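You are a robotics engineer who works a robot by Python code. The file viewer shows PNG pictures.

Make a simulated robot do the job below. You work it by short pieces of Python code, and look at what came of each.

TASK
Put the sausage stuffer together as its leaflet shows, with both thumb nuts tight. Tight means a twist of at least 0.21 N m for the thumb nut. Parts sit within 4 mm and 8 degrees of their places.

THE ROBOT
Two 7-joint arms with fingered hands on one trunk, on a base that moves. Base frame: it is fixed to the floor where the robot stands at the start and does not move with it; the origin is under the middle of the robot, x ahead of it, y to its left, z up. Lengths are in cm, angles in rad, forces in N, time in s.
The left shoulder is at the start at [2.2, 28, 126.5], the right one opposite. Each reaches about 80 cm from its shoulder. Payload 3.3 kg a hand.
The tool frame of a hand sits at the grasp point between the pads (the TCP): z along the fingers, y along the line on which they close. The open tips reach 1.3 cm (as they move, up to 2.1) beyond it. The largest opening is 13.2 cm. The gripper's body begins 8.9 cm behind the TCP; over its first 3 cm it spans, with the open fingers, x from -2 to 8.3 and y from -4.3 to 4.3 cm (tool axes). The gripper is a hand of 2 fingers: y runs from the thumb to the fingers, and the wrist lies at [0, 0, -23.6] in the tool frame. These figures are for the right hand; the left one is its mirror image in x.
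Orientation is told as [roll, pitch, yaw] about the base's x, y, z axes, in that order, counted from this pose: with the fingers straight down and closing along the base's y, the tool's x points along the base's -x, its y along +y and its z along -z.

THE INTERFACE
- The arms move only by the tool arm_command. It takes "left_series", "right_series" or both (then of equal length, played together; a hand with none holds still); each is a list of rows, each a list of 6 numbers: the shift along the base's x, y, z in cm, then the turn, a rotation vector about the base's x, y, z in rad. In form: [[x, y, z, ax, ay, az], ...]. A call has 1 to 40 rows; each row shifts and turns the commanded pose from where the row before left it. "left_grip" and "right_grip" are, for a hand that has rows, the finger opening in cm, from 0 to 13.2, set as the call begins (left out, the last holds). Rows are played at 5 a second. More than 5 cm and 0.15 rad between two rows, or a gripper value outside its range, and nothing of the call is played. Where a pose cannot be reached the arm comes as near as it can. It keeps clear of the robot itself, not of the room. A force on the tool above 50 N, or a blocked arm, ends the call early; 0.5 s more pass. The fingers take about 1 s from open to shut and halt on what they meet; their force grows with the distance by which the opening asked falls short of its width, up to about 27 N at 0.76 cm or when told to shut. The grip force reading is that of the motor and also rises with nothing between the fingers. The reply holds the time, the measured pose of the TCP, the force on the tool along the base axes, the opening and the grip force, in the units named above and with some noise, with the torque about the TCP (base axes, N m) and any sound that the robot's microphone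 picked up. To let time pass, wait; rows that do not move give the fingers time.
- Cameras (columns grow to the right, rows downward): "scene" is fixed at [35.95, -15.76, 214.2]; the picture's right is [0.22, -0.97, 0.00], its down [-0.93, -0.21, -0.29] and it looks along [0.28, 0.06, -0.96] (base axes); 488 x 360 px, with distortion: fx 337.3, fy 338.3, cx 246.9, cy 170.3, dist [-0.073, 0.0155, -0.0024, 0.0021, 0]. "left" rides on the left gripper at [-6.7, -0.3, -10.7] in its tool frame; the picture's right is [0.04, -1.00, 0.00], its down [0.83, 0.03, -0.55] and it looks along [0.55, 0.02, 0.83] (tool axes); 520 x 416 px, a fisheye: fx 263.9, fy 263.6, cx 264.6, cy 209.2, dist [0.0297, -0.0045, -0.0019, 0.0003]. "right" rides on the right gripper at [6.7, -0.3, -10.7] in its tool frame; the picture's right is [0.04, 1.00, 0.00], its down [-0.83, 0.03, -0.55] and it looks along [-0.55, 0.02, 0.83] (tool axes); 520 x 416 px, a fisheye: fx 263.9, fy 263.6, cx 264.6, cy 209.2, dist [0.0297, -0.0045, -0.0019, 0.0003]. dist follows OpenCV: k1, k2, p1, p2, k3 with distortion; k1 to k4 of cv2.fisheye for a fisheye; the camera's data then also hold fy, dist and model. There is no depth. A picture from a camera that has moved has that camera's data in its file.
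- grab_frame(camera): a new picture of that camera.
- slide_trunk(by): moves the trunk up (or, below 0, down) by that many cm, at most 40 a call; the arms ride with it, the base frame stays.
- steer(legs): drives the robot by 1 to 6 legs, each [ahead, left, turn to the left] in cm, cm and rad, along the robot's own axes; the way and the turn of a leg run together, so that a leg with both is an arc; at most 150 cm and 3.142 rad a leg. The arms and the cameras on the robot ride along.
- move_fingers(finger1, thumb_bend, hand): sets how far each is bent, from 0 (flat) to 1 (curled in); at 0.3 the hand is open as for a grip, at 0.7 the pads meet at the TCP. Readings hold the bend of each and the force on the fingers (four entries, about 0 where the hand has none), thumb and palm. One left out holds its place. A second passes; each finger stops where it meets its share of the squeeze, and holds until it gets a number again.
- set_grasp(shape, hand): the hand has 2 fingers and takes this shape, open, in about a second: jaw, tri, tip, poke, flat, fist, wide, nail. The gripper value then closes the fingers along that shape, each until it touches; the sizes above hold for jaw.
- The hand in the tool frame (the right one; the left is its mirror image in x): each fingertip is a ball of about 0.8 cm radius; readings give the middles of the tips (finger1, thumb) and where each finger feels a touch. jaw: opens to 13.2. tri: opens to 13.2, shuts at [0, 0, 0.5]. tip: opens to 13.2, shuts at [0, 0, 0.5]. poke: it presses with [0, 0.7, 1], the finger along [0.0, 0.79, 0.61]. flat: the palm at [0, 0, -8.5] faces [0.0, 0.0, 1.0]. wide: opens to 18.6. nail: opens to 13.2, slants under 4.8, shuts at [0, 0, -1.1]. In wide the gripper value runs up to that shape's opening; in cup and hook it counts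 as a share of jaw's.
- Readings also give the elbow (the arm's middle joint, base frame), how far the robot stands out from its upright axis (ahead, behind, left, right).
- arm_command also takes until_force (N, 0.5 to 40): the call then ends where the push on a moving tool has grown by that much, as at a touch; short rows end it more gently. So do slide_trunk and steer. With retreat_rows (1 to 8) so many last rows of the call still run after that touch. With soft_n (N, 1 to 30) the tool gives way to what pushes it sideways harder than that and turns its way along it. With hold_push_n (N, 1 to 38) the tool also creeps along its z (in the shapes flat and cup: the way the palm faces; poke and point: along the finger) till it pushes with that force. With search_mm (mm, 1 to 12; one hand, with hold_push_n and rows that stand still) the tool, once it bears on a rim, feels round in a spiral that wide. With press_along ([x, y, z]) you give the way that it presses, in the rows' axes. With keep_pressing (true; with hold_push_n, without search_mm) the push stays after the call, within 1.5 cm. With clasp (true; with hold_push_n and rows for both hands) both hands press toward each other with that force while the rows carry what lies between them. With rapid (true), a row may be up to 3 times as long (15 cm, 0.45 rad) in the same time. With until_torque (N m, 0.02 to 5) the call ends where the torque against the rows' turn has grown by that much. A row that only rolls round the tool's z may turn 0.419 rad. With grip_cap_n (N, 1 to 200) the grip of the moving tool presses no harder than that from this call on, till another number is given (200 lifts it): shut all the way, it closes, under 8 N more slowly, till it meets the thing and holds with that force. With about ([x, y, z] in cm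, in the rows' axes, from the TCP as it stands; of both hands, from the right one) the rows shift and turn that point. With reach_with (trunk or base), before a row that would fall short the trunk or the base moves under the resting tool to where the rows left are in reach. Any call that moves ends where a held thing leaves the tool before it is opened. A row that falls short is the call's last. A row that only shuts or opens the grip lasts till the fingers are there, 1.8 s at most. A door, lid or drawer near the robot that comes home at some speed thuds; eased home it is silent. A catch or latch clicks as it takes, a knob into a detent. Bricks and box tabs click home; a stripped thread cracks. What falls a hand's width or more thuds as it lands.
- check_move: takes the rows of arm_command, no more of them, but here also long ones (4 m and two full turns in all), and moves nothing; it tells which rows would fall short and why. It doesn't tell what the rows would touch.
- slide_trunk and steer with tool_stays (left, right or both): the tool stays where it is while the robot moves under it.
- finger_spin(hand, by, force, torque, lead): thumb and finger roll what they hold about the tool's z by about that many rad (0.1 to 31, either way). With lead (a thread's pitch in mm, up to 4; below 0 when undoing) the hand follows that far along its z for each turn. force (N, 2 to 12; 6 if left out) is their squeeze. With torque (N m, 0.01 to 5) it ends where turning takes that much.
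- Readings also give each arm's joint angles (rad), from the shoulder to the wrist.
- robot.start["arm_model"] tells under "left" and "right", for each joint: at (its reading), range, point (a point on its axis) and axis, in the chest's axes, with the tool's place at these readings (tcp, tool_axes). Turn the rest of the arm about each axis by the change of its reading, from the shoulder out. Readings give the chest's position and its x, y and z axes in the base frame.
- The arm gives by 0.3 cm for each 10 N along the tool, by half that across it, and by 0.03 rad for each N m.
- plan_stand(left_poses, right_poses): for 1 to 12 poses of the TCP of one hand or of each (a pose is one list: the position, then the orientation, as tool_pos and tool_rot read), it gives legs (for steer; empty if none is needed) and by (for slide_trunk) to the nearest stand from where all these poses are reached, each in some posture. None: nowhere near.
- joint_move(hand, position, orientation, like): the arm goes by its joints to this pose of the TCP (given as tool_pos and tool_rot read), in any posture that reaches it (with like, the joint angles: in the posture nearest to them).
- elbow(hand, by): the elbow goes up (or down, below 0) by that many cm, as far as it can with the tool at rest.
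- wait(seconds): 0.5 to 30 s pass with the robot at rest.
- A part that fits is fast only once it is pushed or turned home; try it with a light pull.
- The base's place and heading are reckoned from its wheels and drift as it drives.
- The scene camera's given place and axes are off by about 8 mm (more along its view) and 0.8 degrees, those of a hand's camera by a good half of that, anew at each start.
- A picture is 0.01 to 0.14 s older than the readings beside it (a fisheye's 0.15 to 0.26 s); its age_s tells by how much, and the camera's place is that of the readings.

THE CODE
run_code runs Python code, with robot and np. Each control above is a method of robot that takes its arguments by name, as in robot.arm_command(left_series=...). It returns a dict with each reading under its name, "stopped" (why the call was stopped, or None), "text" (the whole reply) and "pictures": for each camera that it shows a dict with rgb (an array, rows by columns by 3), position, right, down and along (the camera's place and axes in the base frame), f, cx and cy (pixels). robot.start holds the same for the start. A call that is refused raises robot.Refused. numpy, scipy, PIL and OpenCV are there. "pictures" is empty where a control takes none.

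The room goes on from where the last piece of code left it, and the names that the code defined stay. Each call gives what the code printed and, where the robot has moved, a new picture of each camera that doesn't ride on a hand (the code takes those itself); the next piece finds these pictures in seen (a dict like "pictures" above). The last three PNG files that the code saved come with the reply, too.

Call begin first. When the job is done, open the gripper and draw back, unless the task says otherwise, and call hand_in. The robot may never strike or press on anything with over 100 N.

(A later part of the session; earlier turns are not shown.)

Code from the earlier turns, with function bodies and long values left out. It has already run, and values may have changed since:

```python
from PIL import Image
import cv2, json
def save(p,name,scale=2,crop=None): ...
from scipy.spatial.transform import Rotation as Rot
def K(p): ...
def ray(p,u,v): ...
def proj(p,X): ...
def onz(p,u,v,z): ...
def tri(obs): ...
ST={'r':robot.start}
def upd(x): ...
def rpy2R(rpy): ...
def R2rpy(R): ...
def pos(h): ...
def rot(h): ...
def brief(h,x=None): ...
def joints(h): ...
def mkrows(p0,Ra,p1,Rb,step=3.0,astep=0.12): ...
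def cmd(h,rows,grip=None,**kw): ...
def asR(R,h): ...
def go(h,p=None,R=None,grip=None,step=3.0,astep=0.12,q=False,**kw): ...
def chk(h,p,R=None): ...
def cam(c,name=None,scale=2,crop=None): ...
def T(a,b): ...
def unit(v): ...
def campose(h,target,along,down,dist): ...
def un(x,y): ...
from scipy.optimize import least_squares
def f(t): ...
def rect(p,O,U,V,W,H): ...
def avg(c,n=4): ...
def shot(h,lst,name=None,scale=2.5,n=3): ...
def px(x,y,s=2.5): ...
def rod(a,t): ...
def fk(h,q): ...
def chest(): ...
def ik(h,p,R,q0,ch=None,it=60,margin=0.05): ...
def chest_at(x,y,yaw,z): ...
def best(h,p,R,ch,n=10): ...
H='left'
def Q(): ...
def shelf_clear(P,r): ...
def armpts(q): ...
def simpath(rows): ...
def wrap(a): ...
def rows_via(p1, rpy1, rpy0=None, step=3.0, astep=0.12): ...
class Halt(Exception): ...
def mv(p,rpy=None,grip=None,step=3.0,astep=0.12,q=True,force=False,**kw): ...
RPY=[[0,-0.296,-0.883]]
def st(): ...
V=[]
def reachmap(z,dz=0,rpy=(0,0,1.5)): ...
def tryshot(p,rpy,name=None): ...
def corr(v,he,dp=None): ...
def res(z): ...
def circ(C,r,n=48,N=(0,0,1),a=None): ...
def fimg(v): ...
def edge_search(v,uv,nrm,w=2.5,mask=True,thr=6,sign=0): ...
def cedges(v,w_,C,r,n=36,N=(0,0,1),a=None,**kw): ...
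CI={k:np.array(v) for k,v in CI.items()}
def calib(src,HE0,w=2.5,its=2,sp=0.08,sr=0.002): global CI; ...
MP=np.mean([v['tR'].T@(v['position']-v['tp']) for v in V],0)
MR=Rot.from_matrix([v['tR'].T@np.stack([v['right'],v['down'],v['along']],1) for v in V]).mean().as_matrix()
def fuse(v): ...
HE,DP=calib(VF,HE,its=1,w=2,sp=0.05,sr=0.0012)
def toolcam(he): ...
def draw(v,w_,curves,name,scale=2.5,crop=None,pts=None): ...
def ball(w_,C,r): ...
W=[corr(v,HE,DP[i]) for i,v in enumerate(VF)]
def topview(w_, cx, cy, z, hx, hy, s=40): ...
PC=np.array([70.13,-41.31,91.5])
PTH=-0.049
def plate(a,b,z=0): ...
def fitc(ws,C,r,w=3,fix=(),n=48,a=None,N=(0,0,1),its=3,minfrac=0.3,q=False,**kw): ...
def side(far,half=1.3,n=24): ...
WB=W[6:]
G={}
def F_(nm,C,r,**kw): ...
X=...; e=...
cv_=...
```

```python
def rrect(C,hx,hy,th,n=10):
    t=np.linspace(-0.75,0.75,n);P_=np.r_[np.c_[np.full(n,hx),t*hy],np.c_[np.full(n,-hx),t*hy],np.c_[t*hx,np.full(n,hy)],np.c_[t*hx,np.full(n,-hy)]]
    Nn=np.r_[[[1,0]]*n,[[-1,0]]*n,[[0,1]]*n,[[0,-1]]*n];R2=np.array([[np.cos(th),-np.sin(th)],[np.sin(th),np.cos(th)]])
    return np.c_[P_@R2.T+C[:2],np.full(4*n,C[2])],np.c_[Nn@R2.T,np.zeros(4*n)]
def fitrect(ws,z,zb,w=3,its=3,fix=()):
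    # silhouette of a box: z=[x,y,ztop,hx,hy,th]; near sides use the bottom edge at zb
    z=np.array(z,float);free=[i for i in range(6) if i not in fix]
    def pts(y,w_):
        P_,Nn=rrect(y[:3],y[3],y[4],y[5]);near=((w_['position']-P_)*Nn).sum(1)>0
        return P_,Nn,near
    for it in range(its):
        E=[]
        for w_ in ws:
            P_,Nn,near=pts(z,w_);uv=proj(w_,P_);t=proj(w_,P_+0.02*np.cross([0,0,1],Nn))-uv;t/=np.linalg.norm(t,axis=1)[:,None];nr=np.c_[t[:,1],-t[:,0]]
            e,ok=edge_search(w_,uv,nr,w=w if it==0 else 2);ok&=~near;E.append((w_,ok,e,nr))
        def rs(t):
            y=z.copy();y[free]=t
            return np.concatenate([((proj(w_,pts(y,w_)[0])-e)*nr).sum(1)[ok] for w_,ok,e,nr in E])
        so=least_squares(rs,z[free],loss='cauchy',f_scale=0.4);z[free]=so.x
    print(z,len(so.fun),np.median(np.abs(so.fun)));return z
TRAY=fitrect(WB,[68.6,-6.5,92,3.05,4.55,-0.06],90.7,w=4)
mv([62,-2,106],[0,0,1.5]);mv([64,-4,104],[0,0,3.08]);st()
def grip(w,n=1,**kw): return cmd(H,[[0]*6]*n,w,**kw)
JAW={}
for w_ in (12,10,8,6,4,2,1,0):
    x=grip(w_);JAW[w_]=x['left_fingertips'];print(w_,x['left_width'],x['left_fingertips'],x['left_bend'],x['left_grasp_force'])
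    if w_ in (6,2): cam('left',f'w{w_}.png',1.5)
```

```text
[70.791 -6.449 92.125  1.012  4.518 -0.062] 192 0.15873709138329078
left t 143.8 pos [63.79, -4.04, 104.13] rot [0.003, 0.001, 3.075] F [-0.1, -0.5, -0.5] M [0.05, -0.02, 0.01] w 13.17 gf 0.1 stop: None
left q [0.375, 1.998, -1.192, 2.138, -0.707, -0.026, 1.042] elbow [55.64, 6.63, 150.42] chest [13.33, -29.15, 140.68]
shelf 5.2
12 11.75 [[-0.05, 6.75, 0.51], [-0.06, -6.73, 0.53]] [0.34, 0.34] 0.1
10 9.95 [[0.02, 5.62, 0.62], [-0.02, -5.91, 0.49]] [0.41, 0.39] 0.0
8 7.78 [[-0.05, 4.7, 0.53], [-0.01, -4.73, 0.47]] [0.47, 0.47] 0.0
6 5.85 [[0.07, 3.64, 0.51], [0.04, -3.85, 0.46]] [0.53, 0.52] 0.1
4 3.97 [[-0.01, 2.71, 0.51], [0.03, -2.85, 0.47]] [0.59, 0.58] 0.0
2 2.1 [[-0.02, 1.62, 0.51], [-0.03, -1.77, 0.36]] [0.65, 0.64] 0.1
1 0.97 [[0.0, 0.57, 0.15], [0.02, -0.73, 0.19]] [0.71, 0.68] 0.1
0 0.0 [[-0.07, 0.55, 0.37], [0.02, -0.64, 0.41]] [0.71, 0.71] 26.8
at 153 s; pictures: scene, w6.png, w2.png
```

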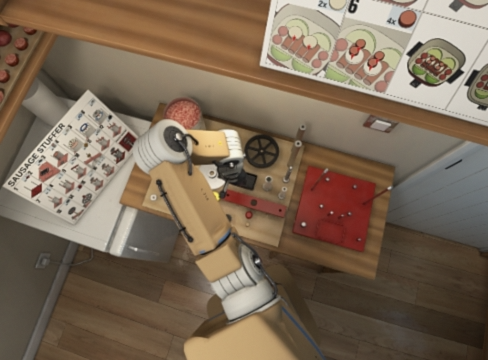

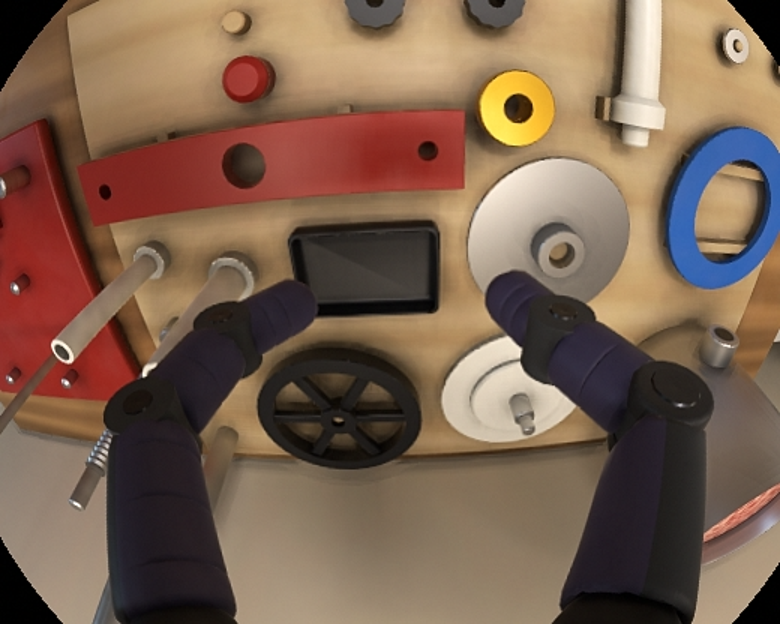

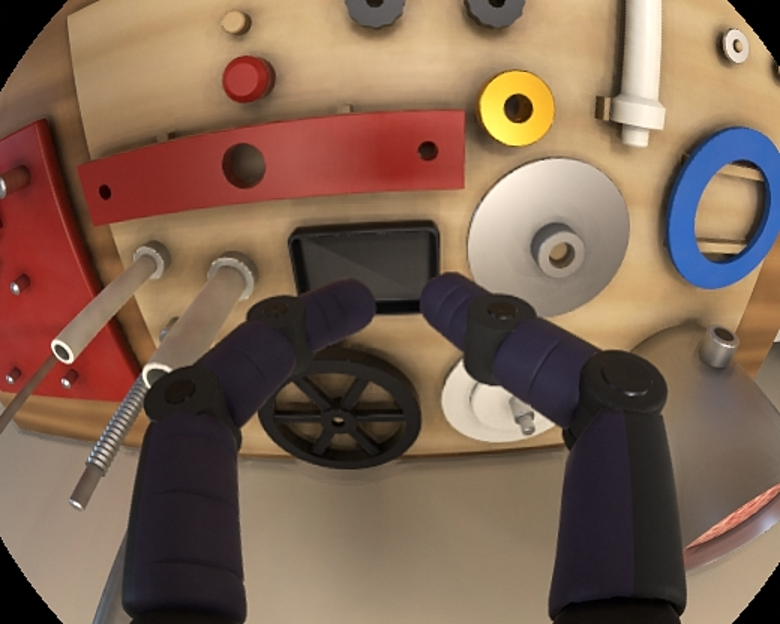

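```python
tc=toolcam(HE)
def fingerview(x0=0.0):
    p=cam('left');w_=dict(tc);w_['rgb']=p['rgb']
    im=rect(w_,[x0,12,-8],[0,-24,0],[0,0,11],720,330).copy()
    for y_ in range(-12,13,2): cv2.line(im,((12-y_)*30,0),((12-y_)*30,330),(0,255,0) if y_==0 else (255,255,255),1)
    for z_ in range(-8,4,2): cv2.line(im,(0,(z_+8)*30),(720,(z_+8)*30),(0,255,0) if z_==0 else (255,255,255),1)
    return im
ims=[]
for sh,ws_ in (('jaw',(13.2,9,3)),('tip',(6,3)),('nail',(3,)),('wide',(18.6,13))):
    x=upd(robot.set_grasp(shape=sh,hand='left')) if sh!='wide' else None
    if sh=='wide':
        upd(robot.set_grasp(shape='jaw',hand='left'));mv([62,0,107],[0,0,3.08]);upd(robot.set_grasp(shape=sh,hand='left'))
    for w_ in ws_:
        x=grip(w_);upd(robot.wait(seconds=0.5));print(sh,w_,x['left_width'],x['left_fingertips'],x['left_bend']);ims.append(fingerview())
upd(robot.set_grasp(shape='jaw',hand='left'))
Image.fromarray(np.vstack([np.hstack(ims[i:i+2]) for i in range(0,8,2)])).save('a.png')
```

```text
jaw 13.2 13.21 [[0.02, 7.42, 0.52], [-0.06, -7.53, 0.48]] [0.3, 0.3]
jaw 9 8.86 [[0.02, 5.35, 0.5], [-0.03, -5.35, 0.55]] [0.43, 0.43]
jaw 3 2.58 [[-0.03, 1.53, 0.26], [0.02, -1.88, 0.26]] [0.67, 0.62]
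tip 6 5.99 [[-0.07, 3.74, 0.51], [-0.02, -3.91, 0.46]] [0.52, 0.51]
tip 3 3.1 [[0.02, 2.19, 0.48], [-0.01, -2.29, 0.36]] [0.62, 0.6]
nail 3 3.17 [[-0.03, 2.38, -1.14], [-0.01, -2.44, -1.04]] [0.66, 0.51]
wide 18.6 18.51 [[0.0, 10.16, -1.19], [-0.01, -10.14, -1.54]] [0.02, 0.0]
wide 13 12.9 [[-0.02, 6.44, 0.86], [-0.02, -7.14, 0.55]] [0.35, 0.31]
at 174 s; pictures: scene, a.png
```

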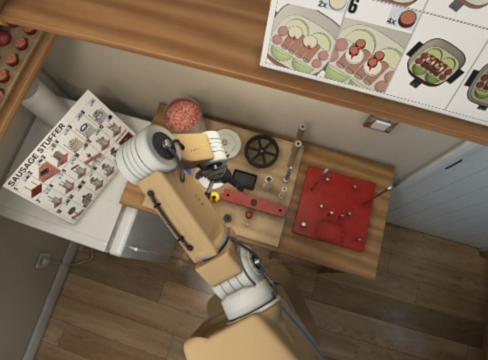

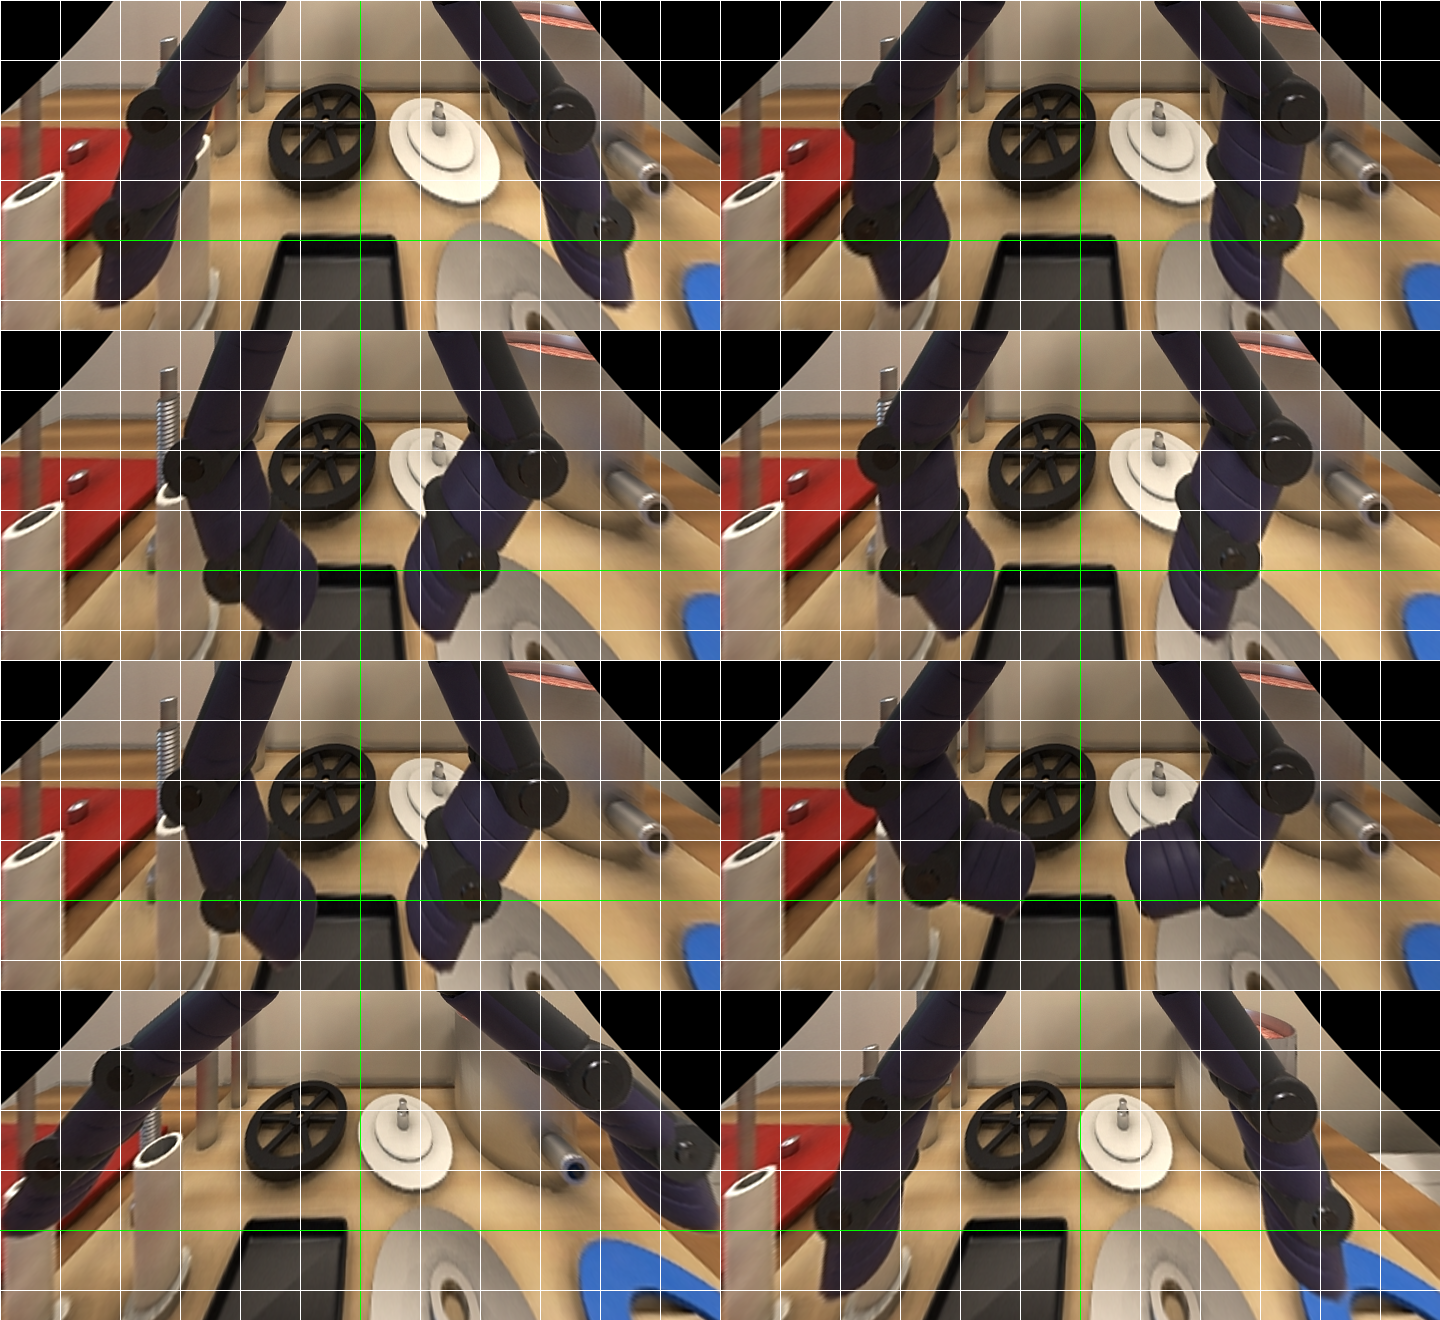

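```python
def look(name=None,scale=2.5,n=3,crop=None):
    v=shot(H,[],None,n=n);w_=corr(fuse(v),HE);fimg(w_)
    if name: save(w_,name,scale,crop)
    return w_
def grid(im,cx,cy,hx,hy,s,stp=1):
    im=np.ascontiguousarray(im).copy()
    for x_ in np.arange(np.ceil(cx-hx),cx+hx,stp):
        r_=int(round((cx+hx-x_)*s-0.5));cv2.line(im,(0,r_),(12,r_),(0,255,0),1);cv2.putText(im,f'{x_:.0f}',(14,r_+4),0,0.4,(0,255,0))
    for y_ in np.arange(np.ceil(cy-hy),cy+hy,stp):
        c_=int(round((cy+hy-y_)*s-0.5));cv2.line(im,(c_,0),(c_,12),(0,255,0),1);cv2.putText(im,f'{y_:.0f}',(c_-10,24),0,0.4,(0,255,0))
    return im
mv([68,-2,105],[0,0,3.08],grip=10.2);mv([72.5,-5.5,104],[0,0,3.08]);st()
w1=look('a.png',2)
ims=[(np.clip(topview(w_,68.6,-6.5,92.12,4.5,6,60)/255.,0,1)**0.6*255).astype(np.uint8) for w_ in (w1,W[16],W[11],W[14])]
Image.fromarray(np.vstack([np.hstack(ims[:2]),np.hstack(ims[2:])])).save('b.png')
```

```text
left t 176.4 pos [72.61, -5.63, 104.04] rot [0.0, -0.002, 3.077] F [-0.7, -0.3, -0.7] M [-0.04, 0.04, -0.03] w 10.02 gf 0.0 stop: None
left q [0.274, 1.801, -0.857, 1.738, -0.969, 0.129, 0.897] elbow [58.66, 5.08, 145.41] chest [13.55, -29.2, 140.67]
shelf 7.4
at 177 s; pictures: scene, a.png, b.png
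```

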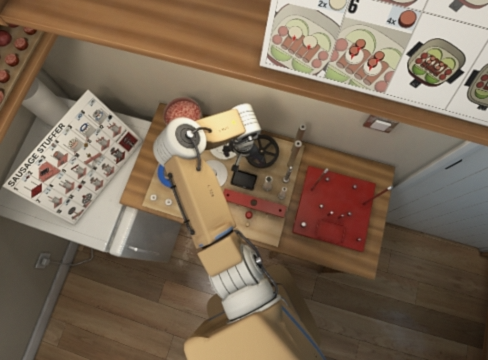

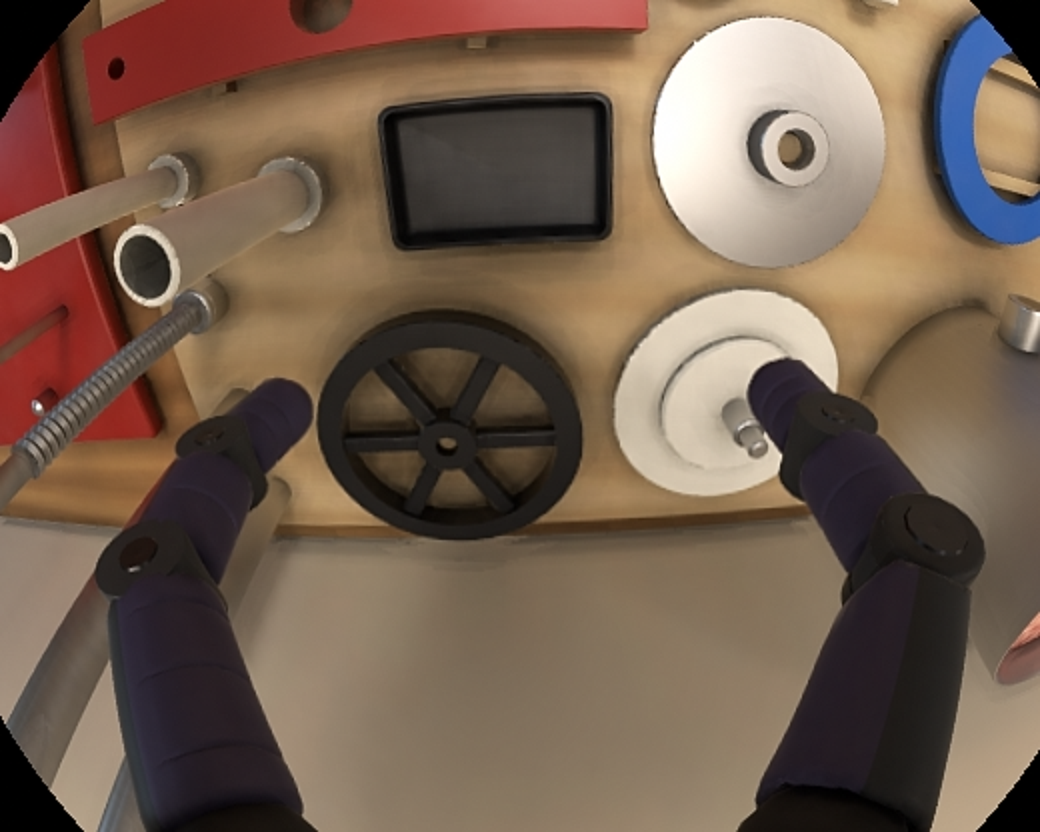

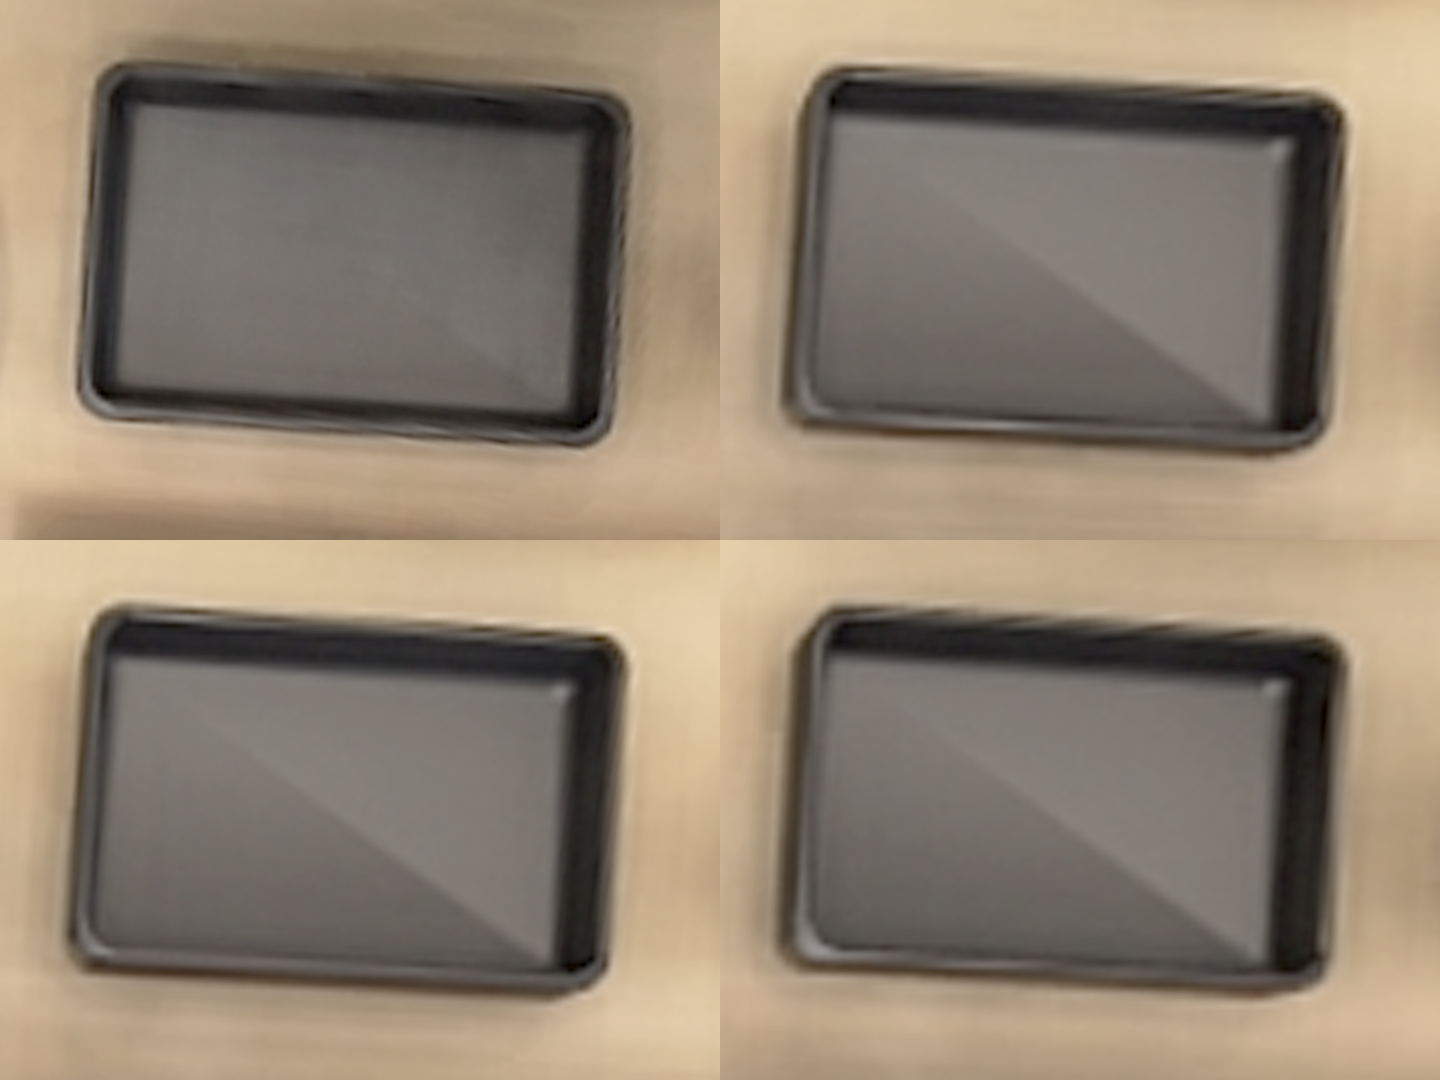

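```python
def fpose():
    p=cam('left');W_=np.stack([p['right'],p['down'],p['along']],1)
    R=Rot.from_matrix([W_@MR.T,rot(H)]).mean().as_matrix()
    return 0.5*(pos(H)+p['position']-R@MP),R
def fine(p,rpy=None,tol=0.08,n=2,**kw):
    rpy=RPY[0] if rpy is None else rpy
    for k in range(n):
        upd(robot.wait(seconds=0.5));a,R=fpose();d=np.array(p)-a;rv=Rot.from_matrix(rpy2R(rpy)@R.T).as_rotvec()
        if np.linalg.norm(d)<tol and np.linalg.norm(rv)<0.004: break
        if np.linalg.norm(d)>1.5: raise Halt(f'far off {d}')
        cmd(H,[list(d)+list(rv)],**kw)
    a,R=fpose();print('fine',a,'err',np.array(p)-a,'rot',Rot.from_matrix(rpy2R(rpy)@R.T).as_rotvec());return a
def fing():
    x=ST['r'];print('w',x['left_width'],'gf',x['left_grasp_force'],'tips',x['left_fingertips'],'ff',x['left_finger forces'],'F',x['left_ft_force'],'M',x['left_moment'],[l_ for l_ in x['text'].split('\n') if ('sound' in l_ or 'touch' in l_ or 'hear' in l_ or 'stopped' in l_)])
mv([68.87,-6.0,103],[0,0,3.08],grip=10.2)
mv([68.87,-6.3,94.5],[0,0,3.08],step=1.5,until_force=4);fine([68.87,-6.42,94.5]);look('a.png',2)
mv([68.87,-6.42,92.3],step=0.8,until_force=4);fine([68.87,-6.42,92.3]);fing();look('b.png',2);
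```

```text
fine [68.907 -6.413 94.332] err [-0.037 -0.007  0.168] rot [ 0.004  0.004 -0.004]
fine [68.893 -6.405 92.448] err [-0.023 -0.015 -0.148] rot [ 0.003 -0.001  0.007]
w 10.03 gf 0.1 tips [[-0.05, 5.88, 0.5], [0.0, -6.04, 0.56]] ff [0.0, 0.0, 0.1, 0.1, 0.1, 0.0] F [-1.1, -0.7, -0.2] M [0.01, 0.02, 0.05] []
at 188 s; pictures: scene, a.png, b.png
```

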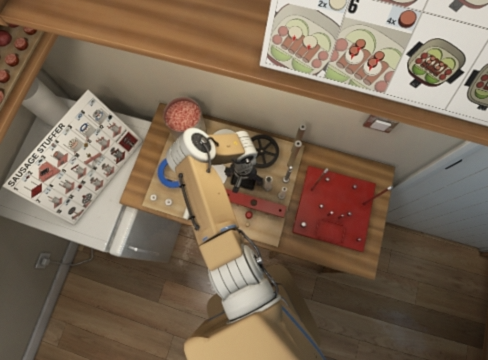

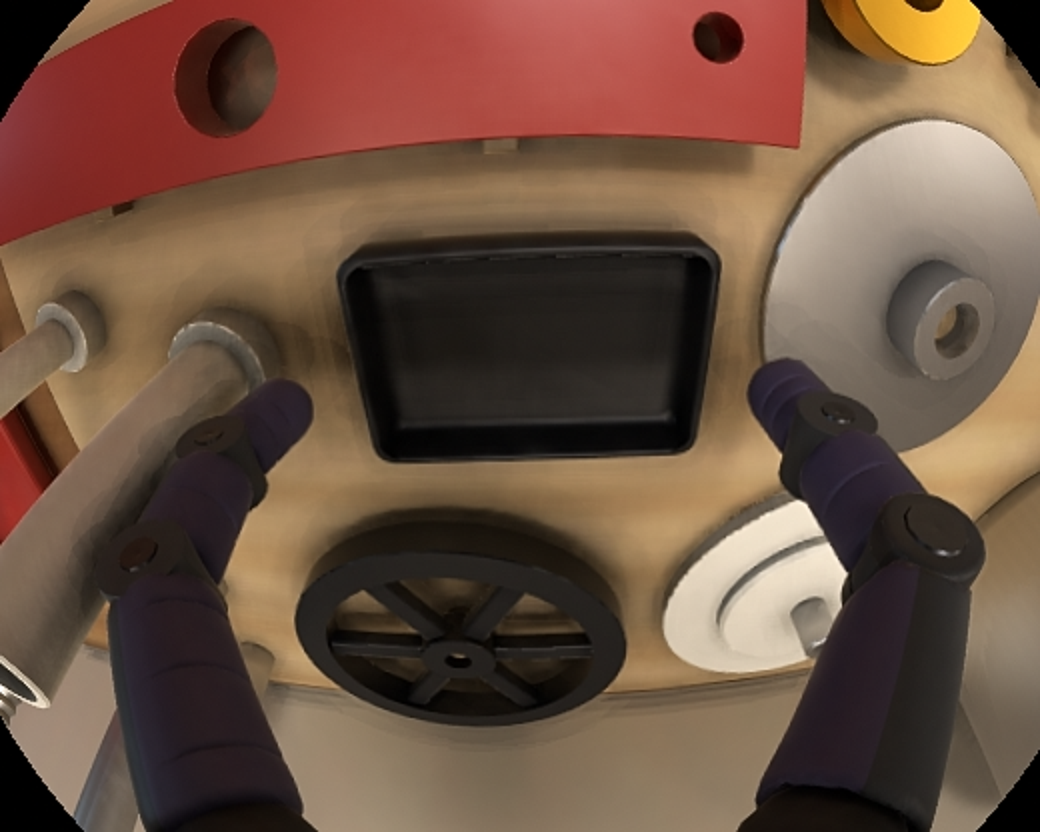

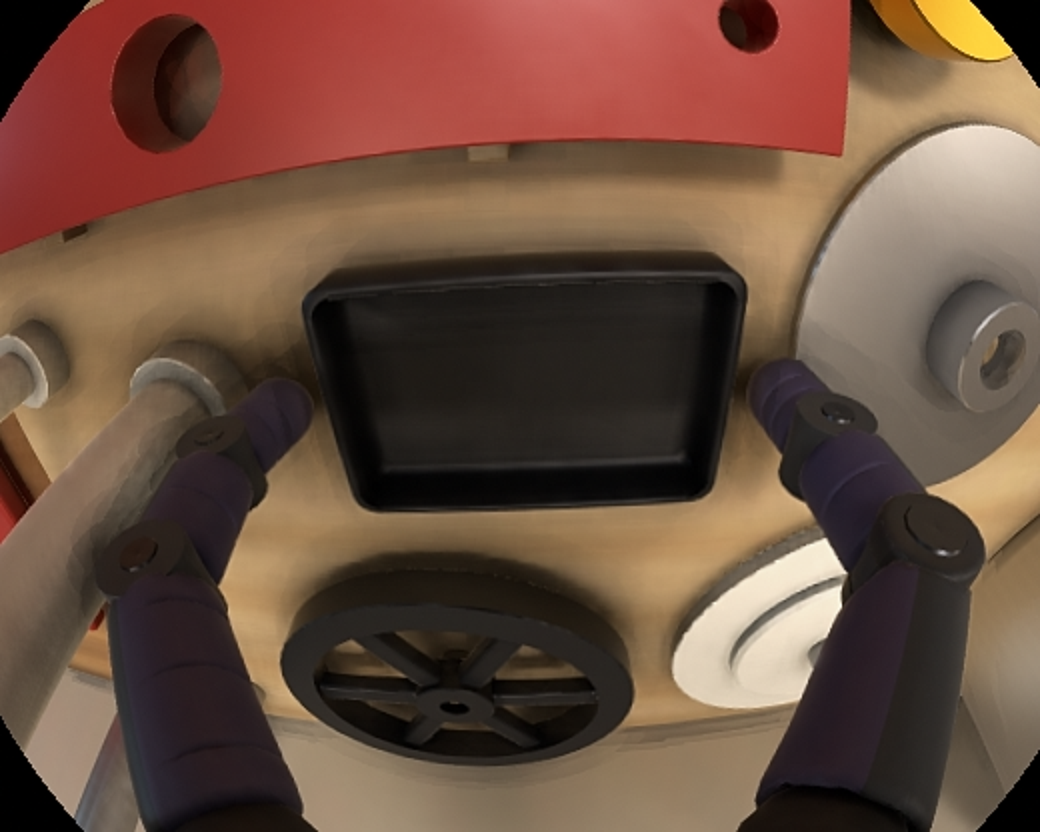

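```python
cmd(H,[[0,0,-0.22,0,0,0]]);print(fpose()[0])
grip(0,3,grip_cap_n=10);fing()
GP,GR=fpose();print(GP)
mv(pos(H)+[0,0,3],step=0.8);fing()
w1=look('a.png',2)
```

```text
[68.912 -6.39  92.216]
w 8.22 gf 9.5 tips [[0.04, 4.8, 0.49], [-0.03, -5.28, 0.57]] ff [10.0, 0.1, 0.0, 0.1, 9.6, 0.1] F [-0.5, -0.9, 0.9] M [-0.02, 0.0, 0.02] ['left_touch: [[0.02, 4.3, 0.52], [0.07, -4.71, 0.5]]']
[68.952 -6.417 92.19 ]
w 8.2 gf 9.4 tips [[0.04, 4.8, 0.49], [-0.03, -5.28, 0.57]] ff [9.6, 0.0, 0.1, 0.0, 9.6, 0.1] F [0.9, -0.1, 0.1] M [0.01, 0.01, 0.01] ['left_touch: [[0.06, 4.28, 0.5], [0.04, -4.71, 0.53]]']
at 192 s; pictures: scene, a.png
```

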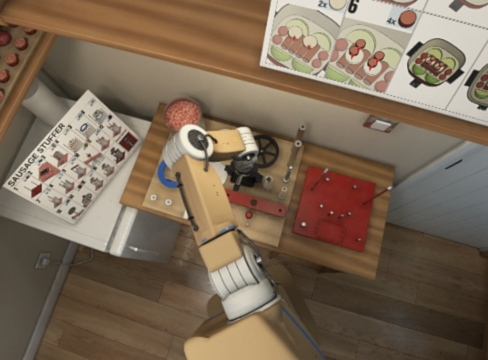

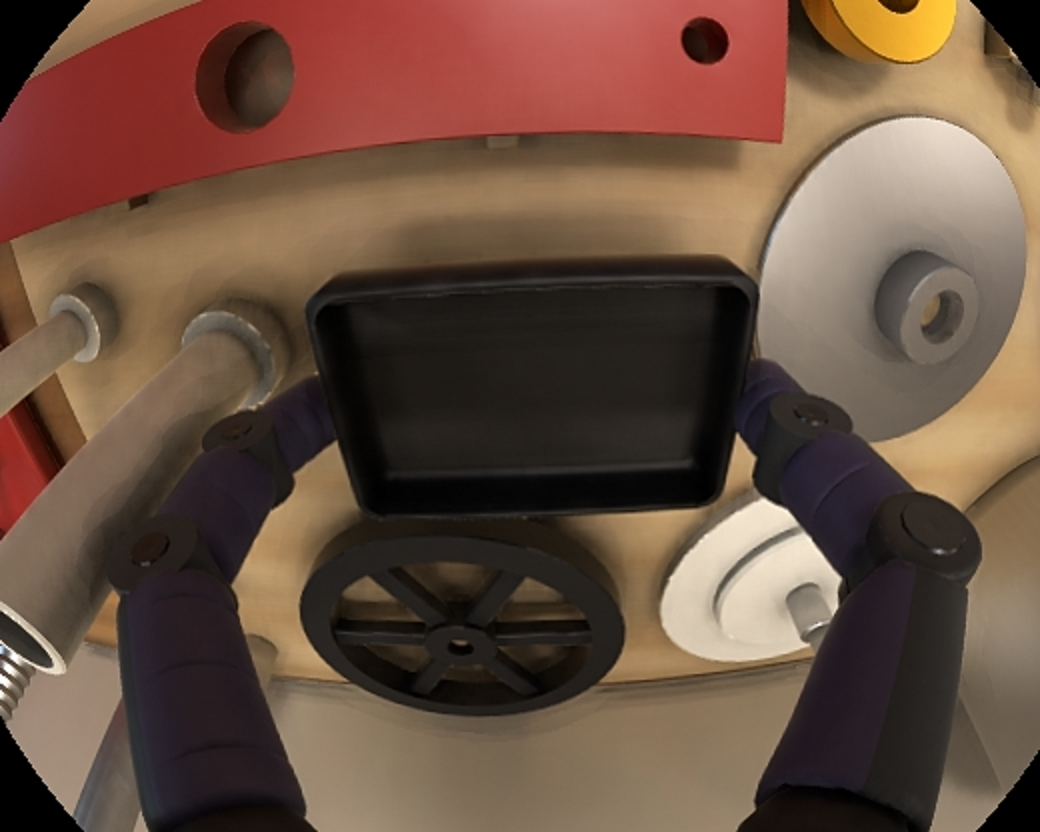

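```python
mv([68.9,-6,106],step=2.5)
mv([62,-10,106.5]);mv([61,-28,106.5]);mv([57.2,-40.9,102],[0,0,np.pi+PTH]);st()
mv([57.22,-40.88,94.6],step=1.5,until_force=4);fine([57.22,-40.88,94.6])
w1=look('a.png',2);a,R=fpose()
ztop=a[2]-0.08
im1=grid(topview(w1,57.2,-40.7,ztop,5,7,60),57.2,-40.7,5,7,60);im2=grid(topview(w1,57.2,-40.7,91.8,5,7,60),57.2,-40.7,5,7,60)
Image.fromarray(np.vstack([im1,im2])).save('b.png');fing()
```

```text
left t 198.6 pos [57.28, -41.02, 102.3] rot [-0.002, -0.003, 3.092] F [0.3, 0.1, 0.1] M [0.03, -0.02, 0.02] w 8.17 gf 10.0 stop: None
left q [1.602, 0.616, -1.958, 1.778, -1.204, -0.049, 1.983] elbow [63.39, -23.03, 140.17] chest [13.41, -29.58, 140.64]
shelf 11.6
fine [ 57.346 -40.794  94.653] err [-0.126 -0.086 -0.053] rot [0.001 0.006 0.002]
w 8.17 gf 9.9 tips [[0.04, 4.8, 0.49], [-0.03, -5.28, 0.57]] ff [9.4, 0.0, 0.0, 0.0, 9.4, 0.1] F [0.5, -0.3, 0.5] M [-0.02, 0.0, -0.02] ['left_touch: [[0.02, 4.31, 0.53], [0.05, -4.75, 0.55]]']
at 205 s; pictures: scene, a.png, b.png
```

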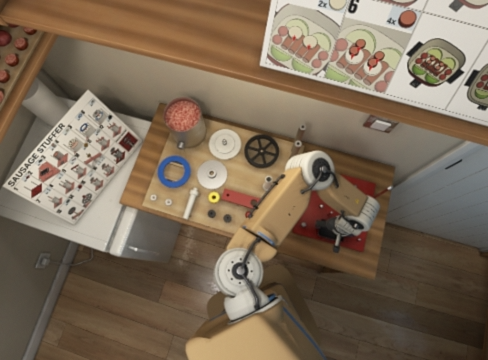

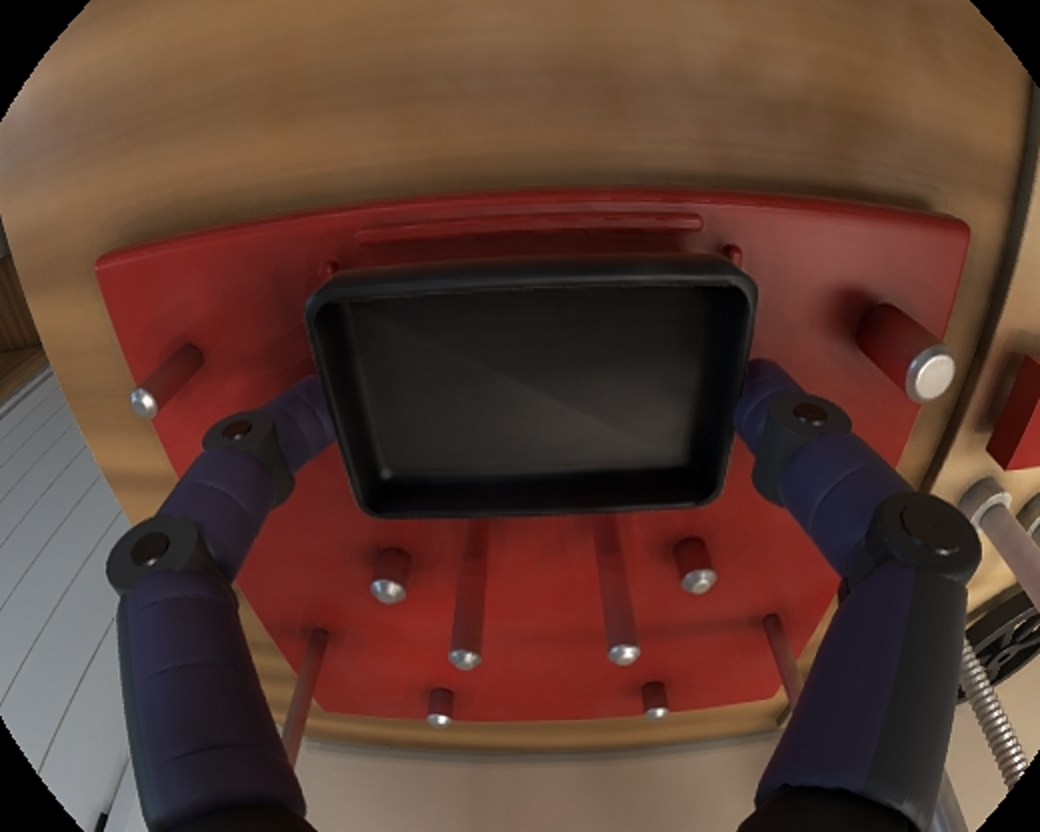

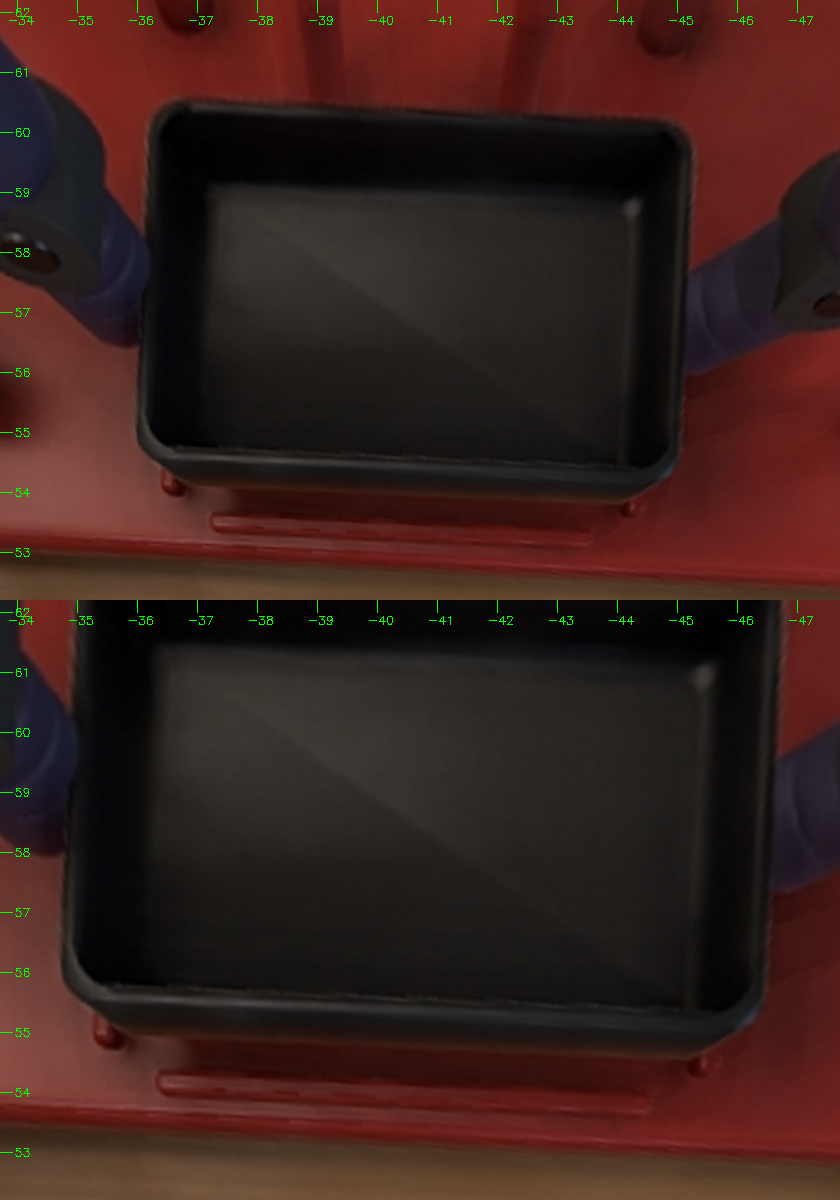

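```python
def down(d,f=3,stp=0.3,**kw):
    n=int(np.ceil(d/stp));x=cmd(H,[[0,0,-d/n,0,0,0]]*n,until_force=f,**kw);print('down',x['stopped'],fpose()[0],x['left_ft_force'],x['left_moment']);return x
down(1.9,3,0.25);fing();look('a.png',2);
```

```text
down stopped in row 6 (left hand): the force on the tool changed by as much as was asked; the commanded pose now lies on the row's line, as far along as the tool got [ 57.445 -40.815  93.668] [0.2, -0.4, 0.6] [0.0, 0.03, 0.03]
w 8.16 gf 10.5 tips [[0.04, 4.8, 0.49], [-0.03, -5.28, 0.57]] ff [10.1, 0.0, 0.1, 0.0, 9.9, 0.0] F [0.2, -0.4, 0.6] M [0.0, 0.03, 0.03] ['left_touch: [[-0.06, 4.3, 0.5], [-0.03, -4.63, 0.29]]', "stopped in row 6 (left hand): the force on the tool changed by as much as was asked; the commanded pose now lies on the row's line, as far along as the tool got"]
at 207 s; pictures: scene, a.png
```

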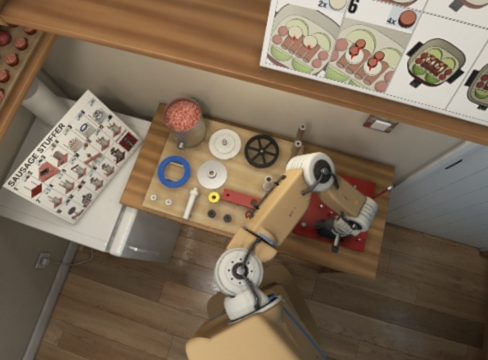

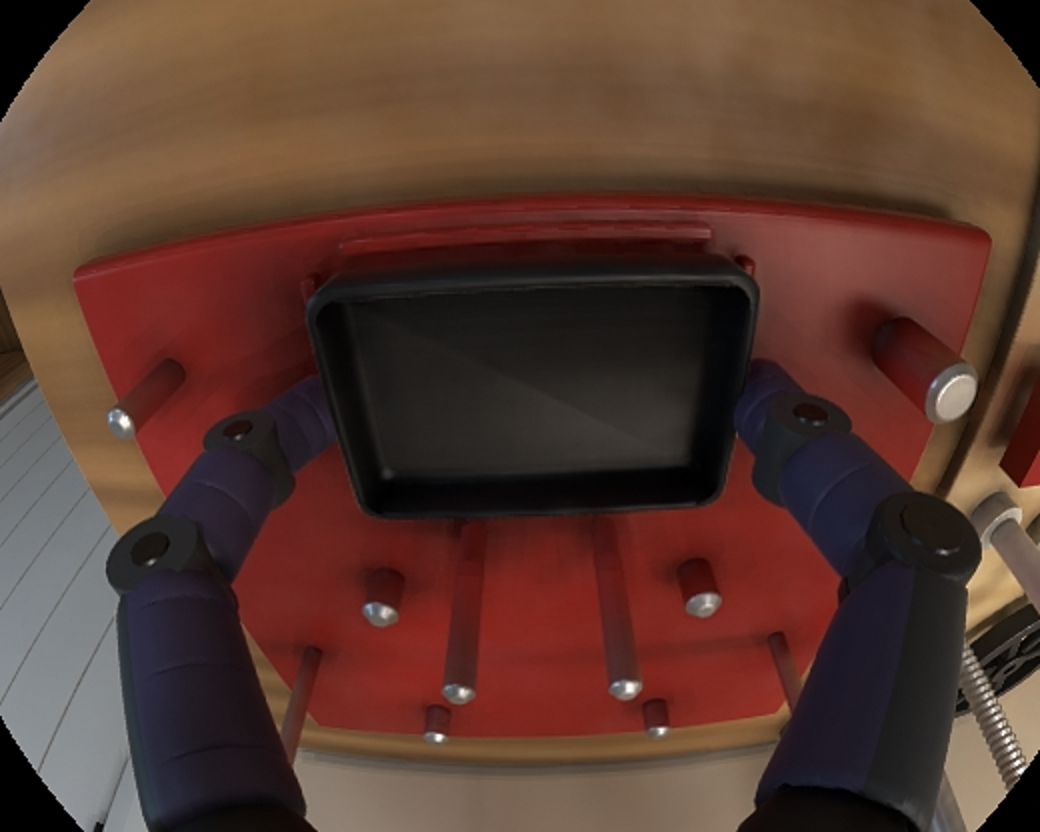

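```python
cmd(H,[[-0.22,0,0.1,0,0,0]]);print(fpose()[0])
down(1.0,3,0.2);fing();look('a.png',2);
```

```text
[ 57.202 -40.794  93.686]
down stopped in row 3 (left hand): the force on the tool changed by as much as was asked; the commanded pose now lies on the row's line, as far along as the tool got [ 57.167 -40.741  93.642] [0.3, 0.7, 2.2] [-0.02, 0.04, 0.02]
w 8.13 gf 10.0 tips [[0.04, 4.8, 0.49], [-0.03, -5.28, 0.57]] ff [11.3, 0.0, 0.0, 0.0, 10.2, 0.1] F [0.3, 0.7, 2.2] M [-0.02, 0.04, 0.02] ['left_touch: [[-0.03, 4.29, 0.54], [-0.1, -4.73, 0.32]]', "stopped in row 3 (left hand): the force on the tool changed by as much as was asked; the commanded pose now lies on the row's line, as far along as the tool got"]
at 209 s; pictures: scene, a.png
```

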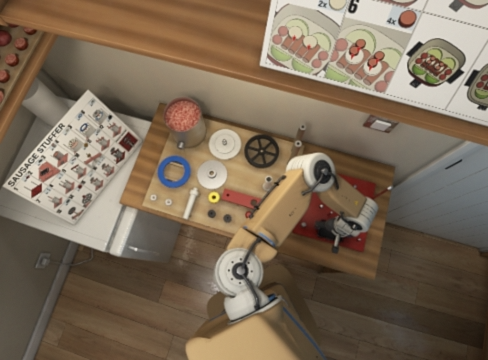

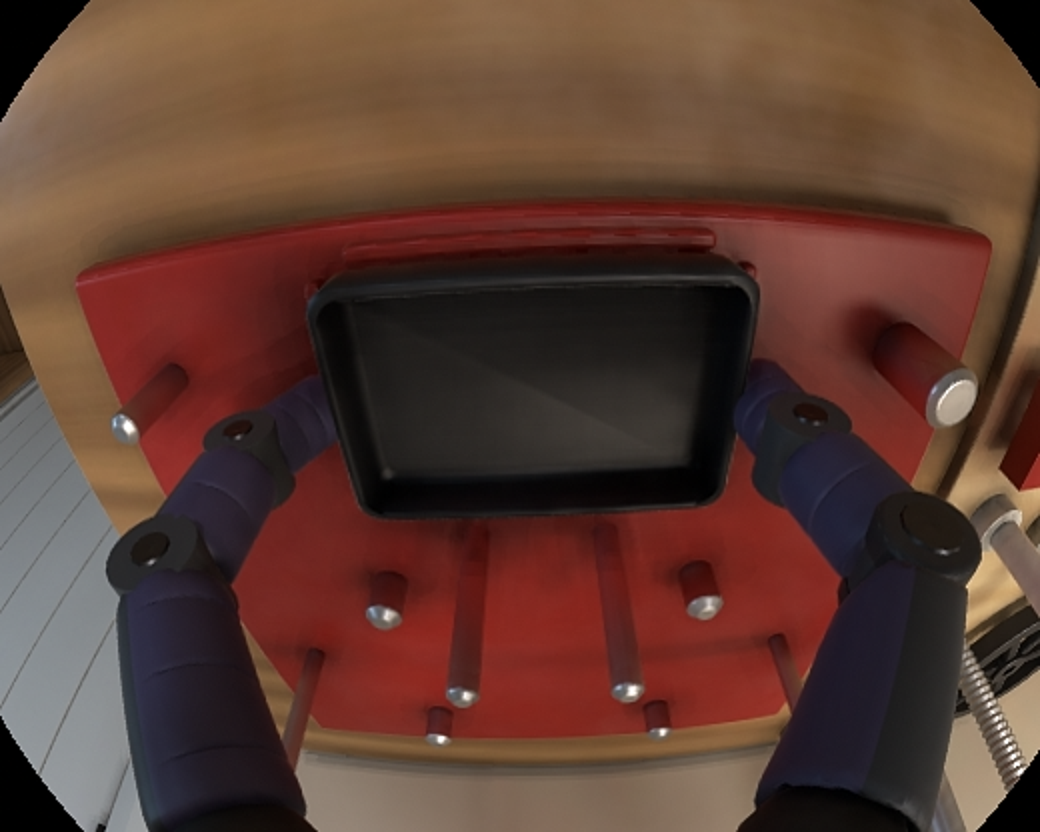

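```python
def ft(n=6):
    x=cmd(H,[[0]*6]*n);return np.array(x['left_ft_force']),np.array(x['left_moment'])
def ftm(n=3):
    r_=[upd(robot.wait(seconds=0.6)) for k in range(n)]
    return np.mean([x['left_ft_force'] for x in r_],0),np.mean([x['left_moment'] for x in r_],0)
print(ftm());print(ST['r']['text'][-900:])
cmd(H,[[0,0,-0.15,0,0,0]]);print(fpose()[0],ftm());fing()
w1=look('a.png',5,crop=(130,90,400,270))
```

```text
(array([-0.567,  0.1  ,  1.333]), array([-0.037,  0.013,  0.   ]))
_touch: [[-0.01, 4.33, 0.61], [-0.04, -4.74, 0.26]]
left_joint angles: [1.408, 0.552, -2.032, 1.588, -1.023, -0.157, 1.862]
left_elbow: [62.49, -24.54, 135.15]
right_tool_pos: [14.83, -70.33, 135.93]
right_tool_rot: [-0.002, -0.205, -0.885]
right_ft_force: [0.1, 0.6, 0.0]
right_mean force: [0.06, 0.11, 0.25]
right_moment: [-0.01, 0.0, 0.03]
right_width: 13.21
right_grasp_force: 0.1
right_shape: jaw
right_bend: [0.3, 0.3]
right_finger forces: [0.1, 0.1, 0.0, 0.1, 0.0, 0.1]
right_fingertips: [[-0.1, 7.41, 0.53], [-0.02, -7.35, 0.47]]
right_joint angles: [2.618, 0.618, -1.847, 2.068, -1.463, 0.7, 1.393]
right_elbow: [-10.16, -68.06, 162.28]
trunk travel left (down, up): [-68.6, 7.4]
robot x, y, heading: [12.87, -28.94, -0.889]
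stands out: [43.2, 30.1, 48.5, 49.3]
chest position: [13.3, -29.44, 140.58]
chest axes: [[0.6333, -0.7739, -0.0041], [0.7739, 0.6333, 0.0001], [0.0025, -0.0032, 1.0]]
[ 57.098 -40.767  93.54 ] (array([0.6  , 0.767, 3.767]), array([-0.113, -0.017,  0.03 ]))
w 8.12 gf 9.9 tips [[0.04, 4.8, 0.49], [-0.03, -5.28, 0.57]] ff [13.1, 0.0, 0.0, 0.0, 10.2, 0.0] F [0.8, 0.3, 3.8] M [-0.11, -0.04, 0.05] ['left_touch: [[0.02, 4.4, 0.71], [-0.01, -4.87, 0.33]]']
at 214 s; pictures: scene, a.png
```

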